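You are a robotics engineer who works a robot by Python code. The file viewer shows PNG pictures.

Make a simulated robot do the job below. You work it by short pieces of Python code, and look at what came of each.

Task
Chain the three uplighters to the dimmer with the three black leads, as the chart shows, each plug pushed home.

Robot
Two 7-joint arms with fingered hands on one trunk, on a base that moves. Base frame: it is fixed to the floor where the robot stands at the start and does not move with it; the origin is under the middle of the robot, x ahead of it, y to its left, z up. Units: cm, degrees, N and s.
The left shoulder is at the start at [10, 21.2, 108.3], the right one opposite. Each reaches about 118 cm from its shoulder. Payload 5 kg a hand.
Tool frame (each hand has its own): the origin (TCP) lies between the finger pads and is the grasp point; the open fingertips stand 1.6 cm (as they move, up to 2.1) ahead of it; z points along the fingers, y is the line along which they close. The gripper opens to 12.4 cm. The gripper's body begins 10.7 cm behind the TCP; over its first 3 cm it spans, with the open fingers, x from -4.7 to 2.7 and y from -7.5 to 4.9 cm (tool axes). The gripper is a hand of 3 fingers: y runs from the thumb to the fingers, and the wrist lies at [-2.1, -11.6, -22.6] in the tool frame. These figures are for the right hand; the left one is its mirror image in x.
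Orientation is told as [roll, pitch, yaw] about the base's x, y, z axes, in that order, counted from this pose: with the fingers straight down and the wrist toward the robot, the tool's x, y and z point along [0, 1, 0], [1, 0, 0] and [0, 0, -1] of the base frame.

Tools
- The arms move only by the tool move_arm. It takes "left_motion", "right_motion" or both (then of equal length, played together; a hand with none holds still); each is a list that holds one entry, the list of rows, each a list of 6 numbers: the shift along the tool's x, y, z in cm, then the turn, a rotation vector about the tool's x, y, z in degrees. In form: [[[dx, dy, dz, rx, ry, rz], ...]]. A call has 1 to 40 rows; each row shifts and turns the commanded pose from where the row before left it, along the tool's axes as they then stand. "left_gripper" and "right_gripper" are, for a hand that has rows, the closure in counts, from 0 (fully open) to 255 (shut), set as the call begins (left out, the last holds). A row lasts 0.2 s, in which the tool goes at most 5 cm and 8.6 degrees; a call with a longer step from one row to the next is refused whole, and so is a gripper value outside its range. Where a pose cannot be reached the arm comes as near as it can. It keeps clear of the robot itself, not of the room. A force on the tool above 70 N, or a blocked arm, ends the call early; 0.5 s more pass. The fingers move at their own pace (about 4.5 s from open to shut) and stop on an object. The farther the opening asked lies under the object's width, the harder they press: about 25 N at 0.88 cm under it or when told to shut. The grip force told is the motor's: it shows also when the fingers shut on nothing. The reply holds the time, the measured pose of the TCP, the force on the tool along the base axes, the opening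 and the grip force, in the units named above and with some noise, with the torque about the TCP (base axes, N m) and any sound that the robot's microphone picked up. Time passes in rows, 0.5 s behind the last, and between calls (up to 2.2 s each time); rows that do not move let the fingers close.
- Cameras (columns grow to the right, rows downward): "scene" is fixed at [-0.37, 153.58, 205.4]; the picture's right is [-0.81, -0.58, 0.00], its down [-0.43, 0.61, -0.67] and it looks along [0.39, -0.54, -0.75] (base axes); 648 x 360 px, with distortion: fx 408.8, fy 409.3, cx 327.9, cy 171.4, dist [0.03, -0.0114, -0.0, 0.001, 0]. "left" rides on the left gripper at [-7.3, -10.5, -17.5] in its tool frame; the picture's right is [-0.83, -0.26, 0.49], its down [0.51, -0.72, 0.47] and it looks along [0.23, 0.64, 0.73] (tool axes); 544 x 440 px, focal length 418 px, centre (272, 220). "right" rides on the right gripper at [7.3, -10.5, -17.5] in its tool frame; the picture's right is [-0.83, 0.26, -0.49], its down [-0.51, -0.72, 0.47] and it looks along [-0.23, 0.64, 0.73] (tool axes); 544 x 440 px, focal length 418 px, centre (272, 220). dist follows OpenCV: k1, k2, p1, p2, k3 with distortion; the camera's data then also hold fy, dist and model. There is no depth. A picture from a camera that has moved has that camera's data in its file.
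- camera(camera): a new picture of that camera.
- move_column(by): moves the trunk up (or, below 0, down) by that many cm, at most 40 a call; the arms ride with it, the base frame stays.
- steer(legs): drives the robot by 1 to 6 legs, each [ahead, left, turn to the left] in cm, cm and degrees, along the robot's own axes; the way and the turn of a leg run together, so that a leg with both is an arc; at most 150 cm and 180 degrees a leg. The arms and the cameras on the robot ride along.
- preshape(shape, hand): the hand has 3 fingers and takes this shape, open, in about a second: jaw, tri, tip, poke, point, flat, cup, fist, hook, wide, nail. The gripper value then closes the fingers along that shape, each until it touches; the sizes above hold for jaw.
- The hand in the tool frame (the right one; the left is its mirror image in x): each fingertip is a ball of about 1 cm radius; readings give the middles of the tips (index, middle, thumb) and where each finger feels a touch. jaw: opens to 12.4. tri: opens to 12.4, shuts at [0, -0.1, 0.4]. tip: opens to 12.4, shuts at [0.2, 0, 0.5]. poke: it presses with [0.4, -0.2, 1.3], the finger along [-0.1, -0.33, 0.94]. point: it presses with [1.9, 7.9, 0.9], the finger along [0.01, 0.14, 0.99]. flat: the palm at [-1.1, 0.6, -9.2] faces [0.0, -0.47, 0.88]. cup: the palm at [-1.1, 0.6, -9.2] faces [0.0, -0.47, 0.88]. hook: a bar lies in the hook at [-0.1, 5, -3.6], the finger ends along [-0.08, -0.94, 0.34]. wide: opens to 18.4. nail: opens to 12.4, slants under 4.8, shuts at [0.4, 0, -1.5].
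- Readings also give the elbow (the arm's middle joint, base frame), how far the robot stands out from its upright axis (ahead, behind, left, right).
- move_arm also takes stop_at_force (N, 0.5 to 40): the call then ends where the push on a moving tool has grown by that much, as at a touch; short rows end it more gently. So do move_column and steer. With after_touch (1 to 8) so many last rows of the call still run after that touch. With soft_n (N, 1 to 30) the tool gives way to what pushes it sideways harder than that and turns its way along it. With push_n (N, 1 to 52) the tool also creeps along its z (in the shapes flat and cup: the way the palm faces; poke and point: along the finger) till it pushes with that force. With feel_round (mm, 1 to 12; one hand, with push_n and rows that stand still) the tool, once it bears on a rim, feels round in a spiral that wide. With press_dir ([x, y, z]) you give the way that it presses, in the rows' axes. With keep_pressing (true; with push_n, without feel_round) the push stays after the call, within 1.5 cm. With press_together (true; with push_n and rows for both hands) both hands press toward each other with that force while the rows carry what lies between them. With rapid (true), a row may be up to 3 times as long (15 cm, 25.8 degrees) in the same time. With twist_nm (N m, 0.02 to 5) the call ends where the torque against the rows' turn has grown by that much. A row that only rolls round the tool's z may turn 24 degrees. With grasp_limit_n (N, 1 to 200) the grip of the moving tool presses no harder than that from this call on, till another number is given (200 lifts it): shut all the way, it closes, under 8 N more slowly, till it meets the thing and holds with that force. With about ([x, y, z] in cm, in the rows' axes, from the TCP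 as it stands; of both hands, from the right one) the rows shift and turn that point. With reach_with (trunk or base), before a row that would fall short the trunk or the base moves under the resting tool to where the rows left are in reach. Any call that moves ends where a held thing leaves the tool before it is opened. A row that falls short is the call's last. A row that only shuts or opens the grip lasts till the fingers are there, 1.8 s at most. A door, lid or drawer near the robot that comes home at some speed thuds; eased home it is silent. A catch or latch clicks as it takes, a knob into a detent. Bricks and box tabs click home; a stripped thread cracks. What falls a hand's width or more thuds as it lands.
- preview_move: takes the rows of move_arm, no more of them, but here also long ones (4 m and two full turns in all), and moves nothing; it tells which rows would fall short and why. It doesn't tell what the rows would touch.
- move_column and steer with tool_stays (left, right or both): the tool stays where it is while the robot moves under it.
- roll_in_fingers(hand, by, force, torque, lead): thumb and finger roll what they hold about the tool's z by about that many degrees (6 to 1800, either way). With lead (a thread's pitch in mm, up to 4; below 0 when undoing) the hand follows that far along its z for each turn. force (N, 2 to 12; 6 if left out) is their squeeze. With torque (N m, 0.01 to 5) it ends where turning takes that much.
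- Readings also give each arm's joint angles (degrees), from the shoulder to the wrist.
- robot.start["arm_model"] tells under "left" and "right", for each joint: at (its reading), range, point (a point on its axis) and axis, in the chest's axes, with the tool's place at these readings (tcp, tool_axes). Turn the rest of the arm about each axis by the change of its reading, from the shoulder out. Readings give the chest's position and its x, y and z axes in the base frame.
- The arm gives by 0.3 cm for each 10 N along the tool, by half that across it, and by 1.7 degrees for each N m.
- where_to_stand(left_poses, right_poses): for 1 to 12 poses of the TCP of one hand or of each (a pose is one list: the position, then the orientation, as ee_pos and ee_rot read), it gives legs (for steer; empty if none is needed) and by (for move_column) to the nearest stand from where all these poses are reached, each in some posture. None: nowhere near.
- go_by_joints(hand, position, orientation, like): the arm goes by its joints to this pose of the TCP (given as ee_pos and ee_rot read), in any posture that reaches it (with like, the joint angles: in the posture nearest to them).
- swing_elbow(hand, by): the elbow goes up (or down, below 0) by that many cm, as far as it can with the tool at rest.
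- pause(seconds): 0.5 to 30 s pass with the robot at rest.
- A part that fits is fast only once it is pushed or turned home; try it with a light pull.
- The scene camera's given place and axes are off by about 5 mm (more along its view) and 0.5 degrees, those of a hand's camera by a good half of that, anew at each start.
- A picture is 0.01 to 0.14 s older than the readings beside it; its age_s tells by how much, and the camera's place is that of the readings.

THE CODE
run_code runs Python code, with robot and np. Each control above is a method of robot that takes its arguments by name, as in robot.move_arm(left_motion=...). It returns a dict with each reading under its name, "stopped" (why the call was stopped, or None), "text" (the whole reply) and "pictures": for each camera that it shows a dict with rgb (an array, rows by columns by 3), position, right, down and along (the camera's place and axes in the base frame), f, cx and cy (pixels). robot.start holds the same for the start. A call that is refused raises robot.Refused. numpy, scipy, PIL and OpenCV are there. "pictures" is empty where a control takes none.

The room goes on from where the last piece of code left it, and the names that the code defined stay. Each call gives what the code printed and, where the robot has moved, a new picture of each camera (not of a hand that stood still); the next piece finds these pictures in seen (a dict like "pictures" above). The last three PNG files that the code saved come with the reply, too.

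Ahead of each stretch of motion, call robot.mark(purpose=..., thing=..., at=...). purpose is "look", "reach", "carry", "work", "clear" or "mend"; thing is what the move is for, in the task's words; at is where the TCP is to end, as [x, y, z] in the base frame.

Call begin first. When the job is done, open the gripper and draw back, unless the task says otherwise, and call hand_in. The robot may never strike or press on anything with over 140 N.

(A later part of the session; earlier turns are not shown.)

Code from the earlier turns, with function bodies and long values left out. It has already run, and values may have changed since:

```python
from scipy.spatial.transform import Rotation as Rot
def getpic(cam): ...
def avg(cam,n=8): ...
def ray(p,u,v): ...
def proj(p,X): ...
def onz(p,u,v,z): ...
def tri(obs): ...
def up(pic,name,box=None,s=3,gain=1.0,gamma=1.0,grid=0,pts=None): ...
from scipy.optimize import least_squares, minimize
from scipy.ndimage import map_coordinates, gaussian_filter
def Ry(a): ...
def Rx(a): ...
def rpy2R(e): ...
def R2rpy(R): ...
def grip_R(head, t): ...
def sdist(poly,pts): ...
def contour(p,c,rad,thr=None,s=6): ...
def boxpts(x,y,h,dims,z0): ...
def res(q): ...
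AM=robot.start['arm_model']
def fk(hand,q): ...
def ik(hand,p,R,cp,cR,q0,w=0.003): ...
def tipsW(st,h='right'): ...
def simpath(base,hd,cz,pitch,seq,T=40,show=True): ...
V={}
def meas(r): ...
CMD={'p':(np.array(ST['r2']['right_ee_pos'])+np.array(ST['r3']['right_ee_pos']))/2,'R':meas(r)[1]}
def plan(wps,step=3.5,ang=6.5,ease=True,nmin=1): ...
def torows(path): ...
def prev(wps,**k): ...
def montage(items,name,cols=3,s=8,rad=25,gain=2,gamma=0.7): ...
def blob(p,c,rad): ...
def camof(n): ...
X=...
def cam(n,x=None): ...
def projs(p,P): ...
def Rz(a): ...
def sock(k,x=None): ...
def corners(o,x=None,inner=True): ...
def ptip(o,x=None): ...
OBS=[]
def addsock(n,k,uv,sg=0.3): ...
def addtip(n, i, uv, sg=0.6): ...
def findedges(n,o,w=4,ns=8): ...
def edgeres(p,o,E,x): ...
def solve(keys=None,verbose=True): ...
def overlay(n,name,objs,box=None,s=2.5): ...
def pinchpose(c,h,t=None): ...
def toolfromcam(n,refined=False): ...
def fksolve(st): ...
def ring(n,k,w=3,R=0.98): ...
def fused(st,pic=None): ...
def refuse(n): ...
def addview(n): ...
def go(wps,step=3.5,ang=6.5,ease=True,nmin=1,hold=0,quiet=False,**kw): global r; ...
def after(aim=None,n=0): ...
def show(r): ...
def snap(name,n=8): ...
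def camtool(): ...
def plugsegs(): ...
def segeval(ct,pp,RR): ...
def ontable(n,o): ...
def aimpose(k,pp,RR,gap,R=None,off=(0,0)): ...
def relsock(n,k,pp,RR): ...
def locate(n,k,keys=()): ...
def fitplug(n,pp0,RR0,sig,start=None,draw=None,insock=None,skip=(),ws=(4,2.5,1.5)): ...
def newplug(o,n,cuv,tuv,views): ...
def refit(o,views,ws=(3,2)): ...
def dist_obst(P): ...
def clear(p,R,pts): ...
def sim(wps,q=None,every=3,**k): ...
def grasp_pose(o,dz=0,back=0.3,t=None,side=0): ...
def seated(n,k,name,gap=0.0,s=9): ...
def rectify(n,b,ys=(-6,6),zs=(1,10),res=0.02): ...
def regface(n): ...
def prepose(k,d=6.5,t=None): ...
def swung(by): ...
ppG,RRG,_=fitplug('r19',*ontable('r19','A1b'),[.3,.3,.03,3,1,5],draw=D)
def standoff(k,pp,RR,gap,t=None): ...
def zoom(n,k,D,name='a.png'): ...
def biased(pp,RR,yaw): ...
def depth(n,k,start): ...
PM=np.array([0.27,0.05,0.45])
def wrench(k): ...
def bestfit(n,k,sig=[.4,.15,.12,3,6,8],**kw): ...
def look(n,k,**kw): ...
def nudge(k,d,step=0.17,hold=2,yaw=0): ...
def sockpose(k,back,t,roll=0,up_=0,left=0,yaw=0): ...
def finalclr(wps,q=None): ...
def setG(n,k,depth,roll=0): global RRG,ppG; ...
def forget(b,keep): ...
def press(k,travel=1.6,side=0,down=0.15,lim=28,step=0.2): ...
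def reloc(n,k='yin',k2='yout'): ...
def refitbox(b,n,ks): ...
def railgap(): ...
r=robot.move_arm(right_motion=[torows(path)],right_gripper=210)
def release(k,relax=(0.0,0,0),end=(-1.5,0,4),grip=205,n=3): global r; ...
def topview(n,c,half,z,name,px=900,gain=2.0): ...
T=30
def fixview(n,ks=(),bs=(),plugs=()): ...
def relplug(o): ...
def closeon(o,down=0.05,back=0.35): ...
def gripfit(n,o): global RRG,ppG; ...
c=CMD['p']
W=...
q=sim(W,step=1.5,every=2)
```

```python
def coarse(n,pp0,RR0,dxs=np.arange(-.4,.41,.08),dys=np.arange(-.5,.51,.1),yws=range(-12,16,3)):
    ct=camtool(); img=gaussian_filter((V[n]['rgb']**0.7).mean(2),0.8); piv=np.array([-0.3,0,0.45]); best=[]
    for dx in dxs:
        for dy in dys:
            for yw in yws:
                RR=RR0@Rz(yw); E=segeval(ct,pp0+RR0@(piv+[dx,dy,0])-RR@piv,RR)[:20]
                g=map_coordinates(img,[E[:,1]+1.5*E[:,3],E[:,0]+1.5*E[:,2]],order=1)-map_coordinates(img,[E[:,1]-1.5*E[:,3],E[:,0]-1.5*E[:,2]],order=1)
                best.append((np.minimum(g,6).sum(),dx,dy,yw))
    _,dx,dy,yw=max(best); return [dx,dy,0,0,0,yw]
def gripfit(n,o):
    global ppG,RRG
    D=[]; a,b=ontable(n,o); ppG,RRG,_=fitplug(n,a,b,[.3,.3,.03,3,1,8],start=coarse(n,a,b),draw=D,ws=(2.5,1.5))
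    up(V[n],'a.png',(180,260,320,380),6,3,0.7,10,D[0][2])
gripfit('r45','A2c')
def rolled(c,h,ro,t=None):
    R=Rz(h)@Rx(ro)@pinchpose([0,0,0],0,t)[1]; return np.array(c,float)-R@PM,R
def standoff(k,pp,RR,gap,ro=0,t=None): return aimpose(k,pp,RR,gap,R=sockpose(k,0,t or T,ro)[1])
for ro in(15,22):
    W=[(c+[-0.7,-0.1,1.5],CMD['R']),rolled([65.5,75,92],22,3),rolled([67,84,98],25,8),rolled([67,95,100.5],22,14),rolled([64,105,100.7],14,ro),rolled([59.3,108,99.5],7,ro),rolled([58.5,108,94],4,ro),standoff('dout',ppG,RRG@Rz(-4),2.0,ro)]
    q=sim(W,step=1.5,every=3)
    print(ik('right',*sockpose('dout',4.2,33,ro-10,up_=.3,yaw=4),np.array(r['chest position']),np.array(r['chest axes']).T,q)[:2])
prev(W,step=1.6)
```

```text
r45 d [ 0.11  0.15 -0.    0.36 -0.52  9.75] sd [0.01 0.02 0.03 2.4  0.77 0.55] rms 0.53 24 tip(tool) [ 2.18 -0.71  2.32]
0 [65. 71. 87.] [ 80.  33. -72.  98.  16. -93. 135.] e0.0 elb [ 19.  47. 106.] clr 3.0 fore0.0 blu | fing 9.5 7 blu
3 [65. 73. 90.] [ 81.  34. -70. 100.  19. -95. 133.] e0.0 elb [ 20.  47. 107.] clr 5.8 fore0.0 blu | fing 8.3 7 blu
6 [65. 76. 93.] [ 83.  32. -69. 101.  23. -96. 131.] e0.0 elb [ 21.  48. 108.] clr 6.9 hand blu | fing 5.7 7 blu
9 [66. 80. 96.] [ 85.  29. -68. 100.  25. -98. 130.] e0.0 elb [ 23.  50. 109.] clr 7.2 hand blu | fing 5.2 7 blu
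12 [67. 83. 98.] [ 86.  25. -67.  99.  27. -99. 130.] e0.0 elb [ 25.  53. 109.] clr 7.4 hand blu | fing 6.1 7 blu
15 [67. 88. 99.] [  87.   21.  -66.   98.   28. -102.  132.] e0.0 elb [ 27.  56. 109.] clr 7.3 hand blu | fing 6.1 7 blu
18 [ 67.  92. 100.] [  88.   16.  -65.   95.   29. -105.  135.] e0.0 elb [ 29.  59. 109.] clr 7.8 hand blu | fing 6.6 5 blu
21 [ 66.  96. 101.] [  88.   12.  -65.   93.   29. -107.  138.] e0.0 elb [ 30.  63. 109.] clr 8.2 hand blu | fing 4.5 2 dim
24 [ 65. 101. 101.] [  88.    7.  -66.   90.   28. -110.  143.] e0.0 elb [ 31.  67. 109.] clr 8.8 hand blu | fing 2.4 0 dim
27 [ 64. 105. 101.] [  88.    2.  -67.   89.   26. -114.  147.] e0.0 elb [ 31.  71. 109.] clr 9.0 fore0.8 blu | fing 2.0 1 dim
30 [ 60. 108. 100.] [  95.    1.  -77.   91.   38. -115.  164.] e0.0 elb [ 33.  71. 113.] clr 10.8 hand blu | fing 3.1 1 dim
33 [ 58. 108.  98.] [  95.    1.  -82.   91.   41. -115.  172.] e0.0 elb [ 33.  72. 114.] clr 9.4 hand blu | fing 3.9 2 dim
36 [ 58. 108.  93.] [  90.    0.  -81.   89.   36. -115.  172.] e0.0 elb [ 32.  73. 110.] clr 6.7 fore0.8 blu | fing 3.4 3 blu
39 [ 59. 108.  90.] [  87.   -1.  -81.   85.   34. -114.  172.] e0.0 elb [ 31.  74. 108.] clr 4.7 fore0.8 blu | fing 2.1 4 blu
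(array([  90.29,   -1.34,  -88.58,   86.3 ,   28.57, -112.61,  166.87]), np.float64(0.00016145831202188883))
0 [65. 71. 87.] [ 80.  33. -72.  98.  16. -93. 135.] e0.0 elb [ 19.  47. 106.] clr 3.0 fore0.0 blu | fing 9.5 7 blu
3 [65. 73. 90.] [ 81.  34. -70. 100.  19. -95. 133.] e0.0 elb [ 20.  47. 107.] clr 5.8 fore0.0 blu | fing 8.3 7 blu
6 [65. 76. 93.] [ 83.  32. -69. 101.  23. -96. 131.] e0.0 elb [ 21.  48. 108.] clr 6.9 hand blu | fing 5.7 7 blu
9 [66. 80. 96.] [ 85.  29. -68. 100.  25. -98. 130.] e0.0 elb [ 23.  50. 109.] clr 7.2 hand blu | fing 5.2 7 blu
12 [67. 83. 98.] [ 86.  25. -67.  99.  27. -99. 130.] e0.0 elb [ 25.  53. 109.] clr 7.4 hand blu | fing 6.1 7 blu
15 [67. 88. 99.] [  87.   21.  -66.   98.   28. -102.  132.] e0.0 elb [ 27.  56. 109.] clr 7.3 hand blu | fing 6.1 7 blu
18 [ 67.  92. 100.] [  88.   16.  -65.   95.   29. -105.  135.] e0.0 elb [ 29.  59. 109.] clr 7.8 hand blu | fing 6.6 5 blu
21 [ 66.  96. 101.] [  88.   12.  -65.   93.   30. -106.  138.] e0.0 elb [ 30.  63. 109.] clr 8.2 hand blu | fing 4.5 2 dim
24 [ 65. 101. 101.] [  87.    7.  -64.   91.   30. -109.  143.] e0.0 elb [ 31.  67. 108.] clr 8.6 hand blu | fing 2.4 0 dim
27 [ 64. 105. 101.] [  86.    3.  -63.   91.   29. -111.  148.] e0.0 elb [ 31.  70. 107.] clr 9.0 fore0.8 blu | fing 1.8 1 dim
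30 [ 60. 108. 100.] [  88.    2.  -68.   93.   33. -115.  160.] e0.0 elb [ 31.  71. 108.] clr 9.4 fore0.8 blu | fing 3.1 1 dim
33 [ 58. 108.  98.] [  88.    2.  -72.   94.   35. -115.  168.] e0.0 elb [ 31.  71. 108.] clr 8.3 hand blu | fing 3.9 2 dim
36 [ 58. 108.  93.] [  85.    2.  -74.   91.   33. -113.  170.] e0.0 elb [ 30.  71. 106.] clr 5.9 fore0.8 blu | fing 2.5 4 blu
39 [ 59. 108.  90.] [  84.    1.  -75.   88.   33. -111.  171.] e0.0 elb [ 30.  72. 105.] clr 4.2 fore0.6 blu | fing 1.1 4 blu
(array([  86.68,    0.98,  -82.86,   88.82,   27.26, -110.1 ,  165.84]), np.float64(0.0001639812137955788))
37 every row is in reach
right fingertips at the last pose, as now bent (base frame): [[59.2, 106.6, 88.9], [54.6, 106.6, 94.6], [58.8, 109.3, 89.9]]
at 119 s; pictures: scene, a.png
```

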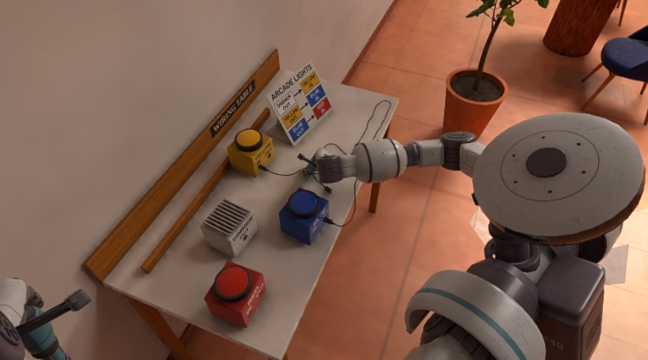

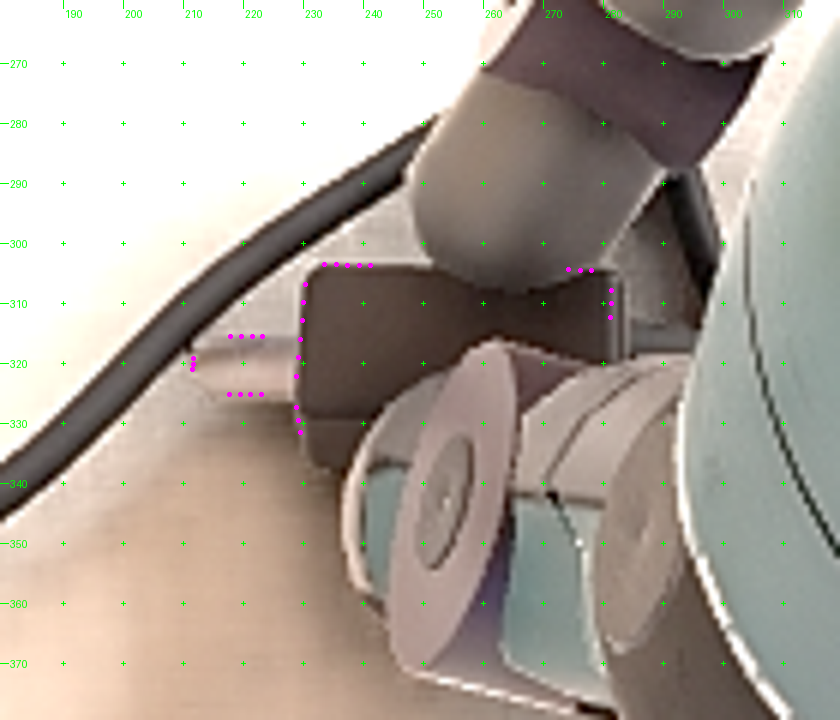

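```python
def simseq(shift,seq,turn=0):
    q=np.array(r['right_joint angles'],float); cR=Rz(turn)@np.array(r['chest axes']).T; cp=np.array(r['chest position'])+[shift[0],shift[1],0]
    sv=dict(CMD)
    for name,wps in seq:
        em=0; m=(99,)
        for p,R in plan(wps,6,12,False):
            q,e,pts=ik('right',p,R,cp,cR,q); em=max(em,e)
        b,b2=clear(p,R,pts); CMD['p'],CMD['R']=wps[-1]
        print(' ',name,q.round(0),'e %.1f %.1f'%(e,em),'elb',pts[3].round(0),'clr %.1f %s %s'%b,'%.1f'%b2[0])
    CMD.update(sv)
X['B1c']=np.array([*onz(cam('S2'),329,190,85.7)[:2],165]); print(X['B1c'],onz(cam('S2'),333.5,193,85.7))
seq=[('dout',[sockpose('dout',4.5,30,8,up_=.6)]),('B1',[grasp_pose('B1c',t=35)]),('rin',[pinchpose([40,85,90],40),sockpose('rin',4.5,35,8,up_=.6)]),('C1',[pinchpose([40,85,95],40),grasp_pose('C1')]),('yout',[sockpose('yout',2,30,0,up_=.6)]),('C2',[grasp_pose('C2')]),('bin',[sockpose('bin',4.5,35,5,up_=.6)])]
for sh,tu in[((0,0),0),((0,12),0),((0,15),-10)]:
    print(sh,tu); simseq(sh,seq,tu)
```

```text
[ 53.9   74.04 165.  ] [51.72 74.24 85.7 ]
(0, 0) 0
  dout [  88.   -2.  -84.   85.   30. -115.  166.] e 0.0 0.0 elb [ 31.  75. 108.] clr 4.7 hand red 3.1
  B1 [ 91.  33. -79.  62. 124. -82. -47.] e 0.0 0.0 elb [ 23.  47. 113.] clr 6.6 hand table 6.7
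  rin [  81.  -14.  -91.   92.   23. -115.  172.] e 6.2 6.2 elb [ 28.  85. 104.] clr 8.1 hand red 3.4
  C1 [ 99.  60. -97.  75. 131. -37. -19.] e 0.0 6.0 elb [  7.  33. 121.] clr 7.3 hand table 14.9
  yout [ 97.  16. -87.  66.  30. -89. 144.] e 0.0 0.0 elb [ 31.  60. 115.] clr 4.9 hand yel 0.9
  C2 [ 85.  66. -79.  81. 121. -41. -14.] e 0.0 0.0 elb [  1.  31. 118.] clr 7.3 hand table 19.7
  bin [  31.   -6.  -44.  122.  -49. -115.  109.] e 0.0 0.0 elb [-2. 82. 82.] clr 8.1 hand blu 3.4
(0, 12) 0
  dout [  85.   11.  -79.   96.   26. -115.  161.] e 0.0 0.0 elb [ 29.  76. 106.] clr 4.7 hand red 3.1
  B1 [ 90.  36. -74.  52. 121. -93. -56.] e 0.0 0.0 elb [ 21.  57. 113.] clr 6.6 hand table 6.7
  rin [  82.    2.  -90.  109.   23. -115.  172.] e 6.5 6.5 elb [ 28.  83. 103.] clr 8.1 hand red 3.4
  C1 [ 92.  58. -85.  56. 135. -52. -32.] e 0.0 5.3 elb [  8.  46. 118.] clr 7.3 hand table 14.9
  yout [ 97.  25. -86.  68.  31. -83. 139.] e 0.0 0.0 elb [ 28.  65. 116.] clr 4.9 hand yel 0.9
  C2 [ 81.  63. -69.  63. 126. -54. -29.] e 0.0 0.0 elb [  2.  44. 116.] clr 7.3 hand table 19.7
  bin [  82.   37.  -88.  130.   23. -115.  172.] e 3.0 3.0 elb [ 18.  57. 108.] clr 8.1 hand blu 3.4
(0, 15) -10
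  dout [  79.    3.  -74.   93.   15. -114.  148.] e 0.0 0.0 elb [ 22.  80. 102.] clr 4.7 hand red 3.1
  B1 [  92.   18.  -68.   32.  110. -102.  -64.] e 0.0 0.0 elb [ 22.  67. 112.] clr 6.6 hand table 6.7
  rin [  35.  -17.  -64.  108.  -44. -115.  117.] e 0.0 0.0 elb [ -0. 104.  84.] clr 8.1 hand red 3.4
  C1 [ 79.  28. -14.  37.  72. -80. -34.] e 0.0 0.0 elb [ 12.  59. 107.] clr 7.3 hand table 14.9
  yout [ 72.  -6. -20.  58. -26. -79.  99.] e 0.0 0.0 elb [ 22.  85. 100.] clr -2.6 fore0.6 blu 0.9
  C2 [ 71.  31.  -8.  47.  71. -84. -31.] e 0.0 0.0 elb [  8.  58. 103.] clr 7.3 hand table 19.7
  bin [ 22. -14. -28. 126. -48. -95.  87.] e 0.0 0.0 elb [-10. 103.  82.] clr 8.1 hand blu 3.4
at 119 s; pictures: none, as the robot has not moved
```

```python
robot.mark(purpose='carry',thing='second plug of the second lead, to the dimmer OUT',at=[float(a) for a in standoff('dout',ppG,RRG,-0.35,10)[0]])
W=[(c+[-0.7,-0.1,1.5],CMD['R']),rolled([65.5,75,91.5],22,2),rolled([67,84,96.5],25,5),rolled([67,94,100.5],22,8)]
go(W,step=1.6)
fixview('r46',bs=['yel']); Sx=avg('scene',6); up(Sx,'a.png',(200,110,400,270),6,1.4,0.8)
D=[]; pp,RR,v=fitplug('r46',ppG,RRG,[.15,.1,.08,3,3,5],start=coarse('r46',ppG,RRG),draw=D,ws=(2.5,1.5))
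```

```text
stopped None
t 123.6
right_ee_pos [66.59, 93.93, 100.63]
right_ee_rot [28.9, 8.2, -72.3]
right_ft_force [-1.0, 0.4, 0.3]
right_wrist_torque [0.03, -0.04, -0.02]
right_gripper_width 0.65
right_grasp_force 11.4
right_fingertips [[0.38, 1.23, 0.58], [-1.13, -0.23, -7.22], [-0.06, -1.62, 0.51]]
right_touch [[0.2, 0.59, 0.43], None, [-0.02, -0.81, 0.52]]
right_joint angles [89.3, 13.4, -68.1, 93.8, 26.0, -107.6, 135.4]
right_elbow [29.82, 61.62, 109.85]
chest position [-10.69, 97.25, 128.75]
pos [ 66.62  93.95 100.57] meas-aim [ 0.06  0.08 -0.19] [-0.15  0.52 -0.13] rows 20
view [-0.02  0.01 -0.02 -0.01 -0.03 -0.03]
r46 d [-0.11  0.09 -0.   -3.66  1.77  0.04] sd [0.01 0.04 0.07 2.16 0.91 0.59] rms 0.57 29 tip(tool) [ 2.02 -0.73  2.32]
at 124 s; pictures: scene, right, a.png
```

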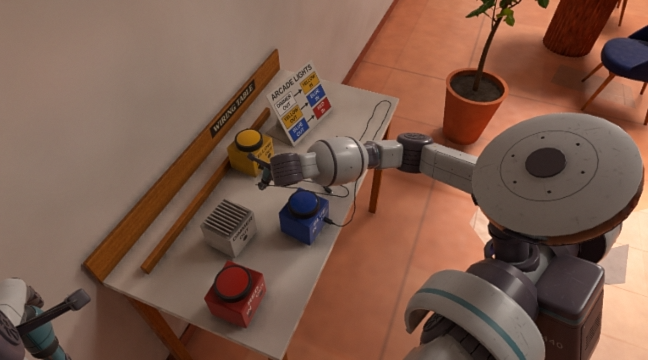

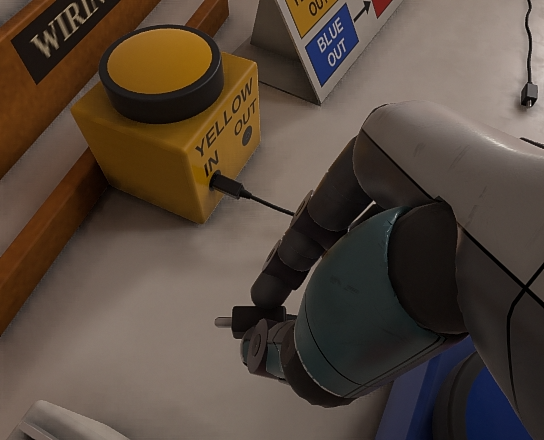

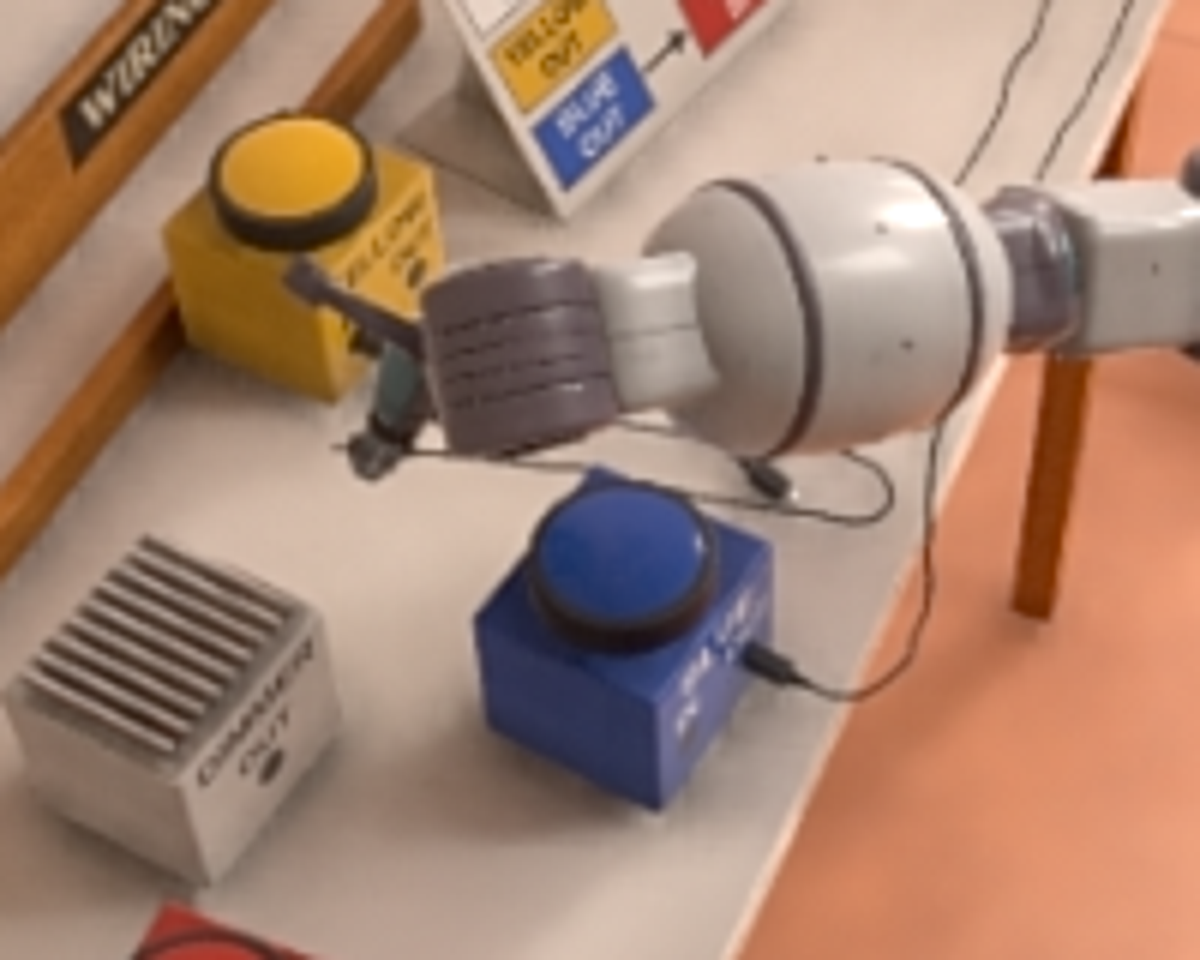

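```python
print(onz(cam('S'),328,190,85.7))
seq=[('dout',[standoff('dout',pp,RR,2,5)]),('B1',[grasp_pose('B1c',t=33)]),('rin',[pinchpose([40,85,90],40),sockpose('rin',4.5,33,3,up_=.6,yaw=-4)]),('C1',[pinchpose([40,85,95],40),grasp_pose('C1')]),('yout',[sockpose('yout',2,30,0,up_=.6)]),('C2',[grasp_pose('C2')]),('bin',[sockpose('bin',4.5,33,3,up_=.6,yaw=-4)])]
for sh,tu in[((0,12),-12),((2,15),-15),((3,18),-12),((0,8),-15)]:
    print(sh,tu); simseq(sh,seq,tu)
```

```text
[54.21 74.25 85.7 ]
(0, 12) -12
  dout [  91.   -4.  -89.   85.   32. -115.  169.] e 0.0 0.0 elb [ 27.  80. 110.] clr 2.7 hand red 3.2
  B1 [ 96.  18. -84.  38. 124. -94. -63.] e 0.0 0.0 elb [ 21.  62. 115.] clr 6.9 hand table 6.7
  rin [  88.  -12.  -98.  100.   32. -115.  172.] e 6.7 6.7 elb [ 27.  86. 108.] clr 7.6 hand red 3.3
  C1 [ 112.   34. -134.   43.    0.   52.  129.] e 0.0 5.2 elb [ 13.  51. 125.] clr 7.3 hand table 14.9
  yout [ 120.   -0. -137.   56.   71.  -59.  151.] e 0.0 0.2 elb [ 29.  74. 130.] clr 4.9 hand yel 0.9
  C2 [ 112.   43. -126.   52.  -11.   49.  131.] e 0.0 0.2 elb [  7.  47. 125.] clr 7.3 hand table 19.7
  bin [  90.   24.  -95.  123.   29. -115.  172.] e 3.1 3.1 elb [ 17.  59. 110.] clr 7.6 hand blu 3.3
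(2, 15) -15
  dout [  92.   -3.  -90.   89.   33. -115.  169.] e 0.0 0.0 elb [ 27.  80. 110.] clr 2.7 hand red 3.2
  B1 [ 97.  16. -86.  36. 125. -96. -66.] e 0.0 0.0 elb [ 22.  65. 115.] clr 6.9 hand table 6.7
  rin [  88.  -10.  -99.  106.   31. -115.  172.] e 7.0 7.0 elb [ 27.  86. 108.] clr 7.6 hand red 3.3
  C1 [ 97.  35. -87.  36. 135. -62. -39.] e 0.0 5.2 elb [ 11.  54. 116.] clr 7.3 hand table 14.9
  yout [ 107.    8. -106.   58.   45.  -72.  141.] e 0.0 0.0 elb [ 27.  70. 121.] clr 4.9 hand yel 0.9
  C2 [ 92.  42. -77.  47. 126. -62. -35.] e 0.0 0.0 elb [  5.  51. 115.] clr 7.3 hand table 19.7
  bin [  91.   25.  -96.  125.   28. -115.  172.] e 2.3 2.3 elb [ 15.  60. 110.] clr 7.6 hand blu 3.3
(3, 18) -12
  dout [  93.    4.  -91.   94.   35. -115.  172.] e 0.0 0.0 elb [ 29.  79. 111.] clr 2.7 hand red 3.2
  B1 [ 97.  23. -87.  40. 127. -95. -67.] e 0.0 0.0 elb [ 22.  65. 115.] clr 6.9 hand table 6.7
  rin [  87.   -2.  -98.  111.   29. -115.  172.] e 7.8 7.8 elb [ 28.  85. 107.] clr 7.6 hand red 3.3
  C1 [ 96.  39. -86.  34. 136. -64. -42.] e 0.0 5.8 elb [ 12.  56. 117.] clr 7.3 hand table 14.9
  yout [ 105.   15. -102.   63.   41.  -73.  140.] e 0.0 0.0 elb [ 27.  70. 120.] clr 4.9 hand yel 0.9
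  C2 [ 90.  46. -74.  45. 127. -64. -38.] e 0.0 0.0 elb [  6.  53. 115.] clr 7.3 hand table 19.7
  bin [  90.   31.  -95.  129.   27. -115.  172.] e 2.0 2.0 elb [ 15.  60. 110.] clr 7.6 hand blu 3.3
(0, 8) -15
  dout [  90.  -12.  -89.   79.   31. -115.  168.] e 0.0 0.0 elb [ 27.  80. 110.] clr 2.7 hand red 3.2
  B1 [ 96.  13. -83.  39. 123. -93. -61.] e 0.0 0.0 elb [ 21.  60. 114.] clr 6.9 hand table 6.7
  rin [  88.  -20. -100.   93.   32. -115.  172.] e 6.2 6.2 elb [ 26.  87. 109.] clr 7.6 hand red 3.3
  C1 [ 115.   30. -138.   48.    4.   47.  128.] e 0.0 4.9 elb [ 12.  48. 127.] clr 7.3 hand table 14.9
  yout [ 113.   -3. -122.   53.   59.  -67.  147.] e 0.0 0.2 elb [ 28.  71. 126.] clr 4.9 hand yel 0.9
  C2 [ 120.   34. -146.   57.   11.   44.  122.] e 0.0 0.0 elb [ 10.  46. 130.] clr 7.3 hand table 19.7
  bin [  90.   17.  -96.  120.   29. -115.  172.] e 3.8 3.8 elb [ 18.  58. 109.] clr 7.6 hand blu 3.3
at 124 s; pictures: none, as the robot has not moved
```

```python
def swungpath(by):
    q=np.array(r['right_joint angles'],float); cR=np.array(r['chest axes']).T; cp=np.array(r['chest position']); a0,b0,pts=fk('right',q); z=(cR@pts[3])[2]; rg=np.array(AM['right']['range'])
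    for s_ in np.linspace(0,1,6)[1:]:
        def f(q):
            a,b,pts=fk('right',q); return np.r_[a-a0,30*Rot.from_matrix(b@b0.T).as_rotvec(),0.1*((cR@pts[3])[2]-z-by*s_)]
        q=least_squares(f,np.clip(q,rg[:,0]+.1,rg[:,1]-.1),bounds=(rg[:,0],rg[:,1])).x; pts=fk('right',q)[2]@cR.T+cp
        print(q.round(0),pts[3].round(0),'clr %.1f %s %s'%clear(CMD['p'],CMD['R'],pts)[0])
    return q
q=swungpath(-18)
W=[rolled([64.5,104.5,100.7],12,8),rolled([59.3,107.7,99.5],2,8),rolled([58.5,107.8,94],-3,8),standoff('dout',pp,RR,2.0,8)]
q=sim(W,q=q,step=1.6,every=2)
```

```text
[  84.   11.  -61.   94.   19. -110.  130.] [ 29.  64. 106.] clr 7.9 hand blu
[  79.    8.  -54.   94.   11. -112.  123.] [ 27.  66. 103.] clr 7.6 fore0.6 blu
[  73.    3.  -47.   94.    1. -112.  115.] [26. 70. 99.] clr 6.1 fore0.6 blu
[  67.   -4.  -37.   94.  -12. -111.  103.] [23. 76. 95.] clr 4.8 fore0.6 blu
[  59.  -17.  -22.   94.  -32. -105.   87.] [19. 87. 93.] clr 5.0 fore0.6 blu
0 [ 67.  95. 101.] [  59.  -18.  -23.   93.  -32. -105.   88.] e0.0 elb [19. 87. 93.] clr 5.2 fore0.6 blu | fing 5.7 2 dim
2 [ 66.  98. 101.] [  60.  -21.  -25.   91.  -35. -106.   92.] e0.0 elb [19. 90. 94.] clr 6.3 fore0.6 blu | fing 3.3 2 dim
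4 [ 66. 101. 101.] [  60.  -23.  -27.   89.  -38. -108.   96.] e0.0 elb [19. 92. 95.] clr 7.6 fore0.8 blu | fing 2.3 2 dim
6 [ 65. 104. 101.] [  61.  -23.  -31.   87.  -37. -111.  102.] e0.0 elb [19. 92. 95.] clr 8.2 fore0.8 blu | fing 2.1 0 dim
8 [ 63. 106. 101.] [  61.  -23.  -35.   87.  -37. -115.  109.] e0.5 elb [19. 92. 95.] clr 9.0 fore0.8 blu | fing 2.2 1 dim
10 [ 59. 108. 100.] [  57.  -23.  -38.   90.  -40. -115.  114.] e2.7 elb [17. 93. 93.] clr 10.6 fore0.8 blu | fing 3.6 2 dim
12 [ 58. 108.  98.] [  54.  -23.  -39.   89.  -42. -115.  117.] e3.2 elb [15. 93. 92.] clr 9.6 hand red | fing 3.7 2 dim
14 [ 58. 108.  95.] [  53.  -23.  -40.   87.  -42. -115.  122.] e2.5 elb [14. 93. 92.] clr 7.1 hand red | fing 3.9 2 dim
16 [ 58. 108.  91.] [  53.  -23.  -40.   83.  -41. -115.  125.] e1.3 elb [14. 93. 92.] clr 4.7 hand red | fing 3.6 2 dim
18 [ 59. 108.  90.] [  53.  -23.  -40.   81.  -40. -115.  127.] e0.5 elb [15. 93. 92.] clr 3.5 hand red | fing 3.2 2 dim
at 124 s; pictures: none, as the robot has not moved
```

```python
def withshift(sh,fn):
    global r
    r0=r; sv=dict(CMD); r=dict(r0); r['chest position']=list(np.array(r0['chest position'])+[*sh,0]); CMD['p']=CMD['p']+[*sh,0]
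    try: fn()
    finally: r=r0; CMD.update(sv)
def test():
    global r
    q=swungpath(-16)
    W=[rolled([59.3,107.7,99.5],10,8),rolled([58.5,107.8,94],2,8),standoff('dout',pp,RR,2.0,8)]
    q=sim(W,q=q,step=1.6,every=2)
    r=dict(r); r['right_joint angles']=q; CMD['p'],CMD['R']=W[-1]
    simseq((0,0),[('dpush',[sockpose('dout',4.2,33,2,up_=.3,yaw=4)])]+seq[1:])
withshift((-2,13),test)
```

```text
[  85.   11.  -62.   94.   20. -110.  130.] [ 27.  76. 107.] clr 8.4 fore0.8 blu
[  80.    9.  -56.   94.   13. -111.  124.] [ 26.  79. 103.] clr 7.3 fore0.8 blu
[  75.    5.  -49.   94.    5. -112.  118.] [ 24.  82. 100.] clr 6.6 fore0.8 blu
[  70.   -0.  -42.   94.   -6. -112.  109.] [22. 86. 97.] clr 6.9 fore0.8 blu
[  63.  -10.  -30.   94.  -22. -109.   95.] [19. 94. 94.] clr 8.1 fore0.8 blu
0 [ 64. 107. 101.] [  62.  -10.  -30.   95.  -23. -110.   96.] e0.0 elb [19. 94. 94.] clr 8.5 fore0.8 blu | fing 1.7 0 dim
2 [ 61. 107. 100.] [  60.  -11.  -32.   98.  -27. -115.  100.] e0.0 elb [17. 95. 92.] clr 10.3 fore0.8 blu | fing 2.6 1 dim
4 [ 59. 108. 100.] [  56.  -16.  -30.   99.  -37. -115.  100.] e0.0 elb [ 15. 100.  91.] clr 11.1 hand blu | fing 3.9 1 dim
6 [ 58. 108.  96.] [  53.  -17.  -30.   97.  -40. -114.  104.] e0.0 elb [ 13. 100.  90.] clr 8.7 hand red | fing 4.0 2 dim
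8 [ 58. 108.  93.] [  51.  -17.  -30.   94.  -42. -113.  110.] e0.0 elb [ 12. 101.  90.] clr 6.3 hand red | fing 3.8 3 blu
10 [ 59. 108.  90.] [  51.  -18.  -30.   91.  -43. -111.  114.] e0.0 elb [ 11. 102.  89.] clr 4.0 hand red | fing 3.4 2 dim
11 [ 59. 108.  90.] [  51.  -18.  -30.   90.  -43. -111.  115.] e0.0 elb [ 11. 102.  89.] clr 3.5 hand red | fing 3.2 2 dim
  dpush [  49.  -12.  -35.   95.  -40. -104.  108.] e 0.0 0.0 elb [10. 98. 87.] clr 3.4 hand red 3.1
  B1 [  78.   24.  -30.   47.   84. -109.  -56.] e 0.0 0.0 elb [ 20.  65. 105.] clr 6.9 hand table 6.7
  rin [  31.  -23.  -53.  102.  -59. -113.  112.] e 0.0 0.0 elb [ -3. 109.  86.] clr 7.6 hand red 3.3
  C1 [ 68.  34.   2.  49.  66. -84. -28.] e 0.0 0.0 elb [ 12.  58. 102.] clr 7.3 hand table 14.9
  yout [ 69.  -4.  -6.  63. -34. -79.  94.] e 0.0 0.0 elb [23. 87. 97.] clr -3.7 fore0.6 blu 0.9
  C2 [ 61.  35.   8.  57.  66. -88. -27.] e 0.0 0.0 elb [ 8. 57. 99.] clr 7.3 hand table 19.7
  bin [ 21. -23. -19. 125. -60. -92.  86.] e 0.0 0.0 elb [-10. 108.  84.] clr 7.6 hand blu 3.3
at 124 s; pictures: none, as the robot has not moved
```

```python
d=Rz(9)@[-2,13,0]
r=robot.steer(legs=[[float(d[0]),float(d[1]),0]],tool_stays='right'); after((CMD['p'],CMD['R'])); print(r['robot x, y, heading'],r['left_ee_pos'])
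q=swungpath(94.5-r['right_elbow'][2])
W=[rolled([64.5,104.5,100.9],16,8),rolled([59.3,107.7,99.8],9,8),rolled([58.5,107.8,94],2,8),standoff('dout',pp,RR,2.0,8)]
q=sim(W,q=q,step=1.6,every=2)
```

```text
stopped None
t 127.1
right_ee_pos [66.85, 93.98, 100.48]
right_ee_rot [28.9, 8.2, -72.3]
right_ft_force [-0.1, -0.6, 0.3]
right_wrist_torque [0.02, 0.03, 0.01]
right_gripper_width 0.68
right_grasp_force 10.4
right_fingertips [[0.38, 1.23, 0.58], [-1.14, -0.35, -7.06], [-0.23, -1.61, 0.35]]
right_touch [[0.12, 0.54, 0.49], None, [-0.12, -0.77, 0.48]]
right_joint angles [88.4, 25.0, -64.8, 95.8, 28.4, -100.8, 128.7]
right_elbow [23.96, 65.75, 110.45]
chest position [-12.68, 110.33, 128.88]
pos [ 66.71  94.01 100.55] meas-aim [ 0.08  0.03 -0.02] [-0.03 -0.03 -0.  ] rows 0
[-17.18, 111.09, -8.7] [43.8, 171.98, 142.18]
[  84.   23.  -58.   96.   23. -103.  124.] [ 23.  67. 107.] clr 7.8 hand blu
[  79.   20.  -52.   96.   17. -105.  119.] [ 23.  70. 104.] clr 7.8 hand blu
[  75.   16.  -45.   96.   10. -106.  112.] [ 22.  73. 101.] clr 7.4 fore0.6 blu
[  70.   11.  -37.   96.    2. -107.  105.] [21. 77. 98.] clr 6.1 fore0.6 blu
[  65.    3.  -27.   96.   -9. -107.   94.] [20. 83. 95.] clr 5.2 fore0.6 blu
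0 [ 67.  95. 101.] [  65.    2.  -28.   96.  -10. -107.   95.] e0.0 elb [20. 84. 95.] clr 5.2 fore0.6 blu | fing 5.7 2 dim
2 [ 66.  98. 101.] [  66.   -0.  -29.   95.  -12. -109.   97.] e0.0 elb [20. 86. 95.] clr 5.7 fore0.6 blu | fing 3.5 2 dim
4 [ 66. 101. 101.] [  66.   -2.  -31.   95.  -14. -110.  100.] e0.0 elb [21. 88. 95.] clr 6.4 fore0.8 blu | fing 2.5 2 dim
6 [ 65. 103. 101.] [  66.   -4.  -33.   95.  -17. -112.  102.] e0.0 elb [20. 89. 95.] clr 7.2 fore0.8 blu | fing 2.3 0 dim
8 [ 63. 105. 101.] [  65.   -6.  -34.   95.  -20. -115.  105.] e0.0 elb [20. 91. 94.] clr 8.0 fore0.8 blu | fing 2.3 1 dim
10 [ 60. 107. 101.] [  58.  -14.  -30.   98.  -34. -115.   99.] e0.0 elb [16. 98. 92.] clr 11.3 hand blu | fing 3.3 1 dim
12 [ 59. 108.  99.] [  55.  -17.  -29.   99.  -39. -115.  100.] e0.0 elb [ 15. 100.  91.] clr 10.8 hand red | fing 4.0 1 dim
14 [ 58. 108.  96.] [  53.  -17.  -30.   97.  -41. -114.  105.] e0.0 elb [ 13. 101.  90.] clr 8.4 hand red | fing 4.0 2 dim
16 [ 58. 108.  93.] [  51.  -18.  -30.   94.  -43. -112.  109.] e0.0 elb [ 12. 101.  90.] clr 6.2 hand red | fing 3.8 3 blu
18 [ 59. 108.  90.] [  50.  -18.  -29.   91.  -44. -111.  114.] e0.0 elb [ 11. 102.  89.] clr 4.0 hand red | fing 3.3 2 dim
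19 [ 59. 108.  90.] [  50.  -18.  -29.   90.  -44. -110.  115.] e0.0 elb [ 11. 102.  89.] clr 3.5 hand red | fing 3.2 2 dim
at 127 s; pictures: scene, left
```

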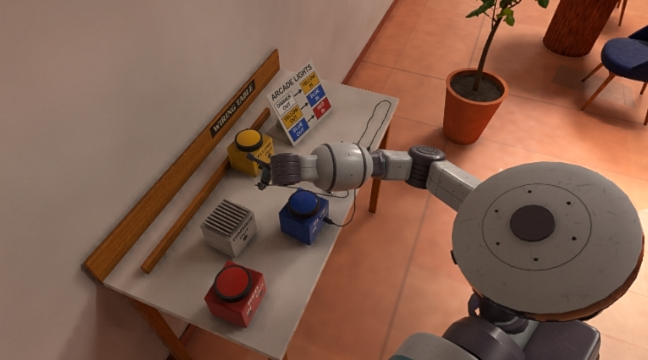

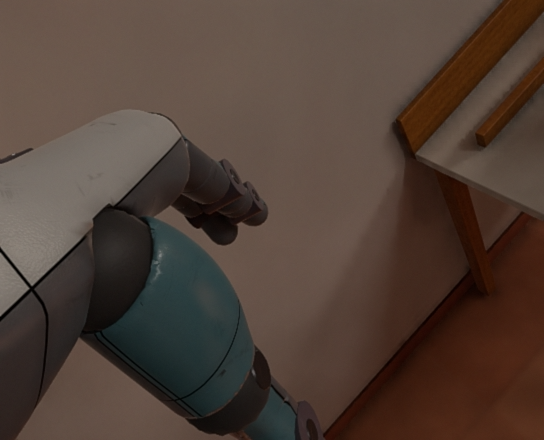

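```python
r=robot.swing_elbow(hand='right',by=-16); after((CMD['p'],CMD['R']))
W=[rolled([64.5,104.5,100.9],16,8),rolled([59.3,107.7,99.8],9,8),rolled([58.5,107.8,94],2,8),standoff('dout',pp,RR,2.3,8)]
txt=robot.preview_move(right_motion=[torows(plan(W,step=1.6))])['text']; print(txt)
if r['right_elbow'][2]<97 and txt.startswith('every row'):
    go(W,step=1.6)
    snap('r47'); addsock('r47','dout',ring('r47','dout',5,1.1),.25); findedges('r47','dim',4,12); findedges('r47','blu',3,8); solve(['vr47','dim']); findedges('r47','dim',2,12); solve(['vr47','dim']); print(X['vr47']); CMD['p'],CMD['R']=toolfromcam('r47',True)
    D=[]; pp,RR,v=fitplug('r47',ppG,RRG,[.15,.1,.08,3,3,5],start=coarse('r47',ppG,RRG),draw=D,ws=(2.5,1.5)); relsock('r47','dout',pp,RR); zoom('r47','dout',D)
    overlay('r47','b.png',['dim'],s=2); Sx=avg('scene',6); up(Sx,'c.png',(200,110,400,270),6,1.4,0.8)
```

```text
stopped None
t 129.1
right_ee_pos [66.85, 93.97, 100.49]
right_ee_rot [28.9, 8.4, -72.4]
right_ft_force [0.3, -0.3, -0.5]
right_wrist_torque [0.04, -0.04, 0.03]
right_gripper_width 0.77
right_grasp_force 11.5
right_fingertips [[1.1, 1.08, 0.46], [-1.14, -0.35, -7.06], [-0.25, -1.45, 0.35]]
right_touch [[0.66, 0.56, 0.54], None, [0.07, -0.83, 0.62]]
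right_joint angles [65.3, 2.8, -27.0, 95.7, -9.2, -106.6, 94.3]
right_elbow [19.98, 83.43, 94.39]
chest position [-12.67, 110.32, 128.9]
pos [ 66.76  94.03 100.59] meas-aim [0.05 0.02 0.04] [ 0.19  0.07 -0.02] rows 0
every row is in reach
right fingertips at the last pose, as now bent (base frame): [[59.6, 107.1, 89.9], [53.9, 108.0, 95.3], [58.4, 108.8, 89.7]]
stopped stopped in row 1 (right hand): the held thing left the tool; the commanded pose is now the measured one
t 129.6
right_ee_pos [66.83, 94.54, 100.6]
right_ee_rot [28.9, 8.2, -72.4]
right_ft_force [0.3, -0.3, -0.6]
right_wrist_torque [-0.02, 0.01, 0.04]
right_gripper_width 0.42
right_grasp_force 0.0
right_fingertips [[0.44, 0.91, 0.47], [-1.24, -0.42, -6.59], [-0.08, -1.2, 0.23]]
right_joint angles [65.3, 2.5, -27.2, 95.6, -9.6, -106.7, 94.5]
right_elbow [19.86, 83.57, 94.33]
chest position [-12.69, 110.36, 128.91]
heard thud
stopped in row 1 (right hand) the held thing left the tool; the commanded pose is now the measured one
pos [ 66.77  94.46 100.62] meas-aim [  8.38 -13.46  10.79] [-0.13  0.87 25.41] rows 20
r47 dout shift [-5.7  -2.66] radius 1.056 inl 26
dim [ 63.76 108.66   6.23] +- [0.02 0.03 0.12]
dim [ 63.76 108.66   6.2 ] +- [0.02 0.03 0.12]
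[ 0.16  0.05 -0.03 -0.06  0.12 -0.13]
numpy/_core/fromnumeric.py:3860: RuntimeWarning: Mean of empty slice.
  return _methods._mean(a, axis=axis, dtype=dtype,
numpy/_core/_methods.py:144: RuntimeWarning: invalid value encountered in scalar divide
  ret = ret.dtype.type(ret / rcount)
r47 d [ 0.  0.  0.  0. -0. -0.] sd [0.15 0.1  0.08 3.   3.   5.  ] rms nan 0 tip(tool) [ 2.18 -0.71  2.32]
tip rel socket (in,left,up) [  4.07 -13.05  10.8 ] yaw,pitch [24.41  0.72]
at 130 s; pictures: scene, right, a.png, b.png, c.png
```

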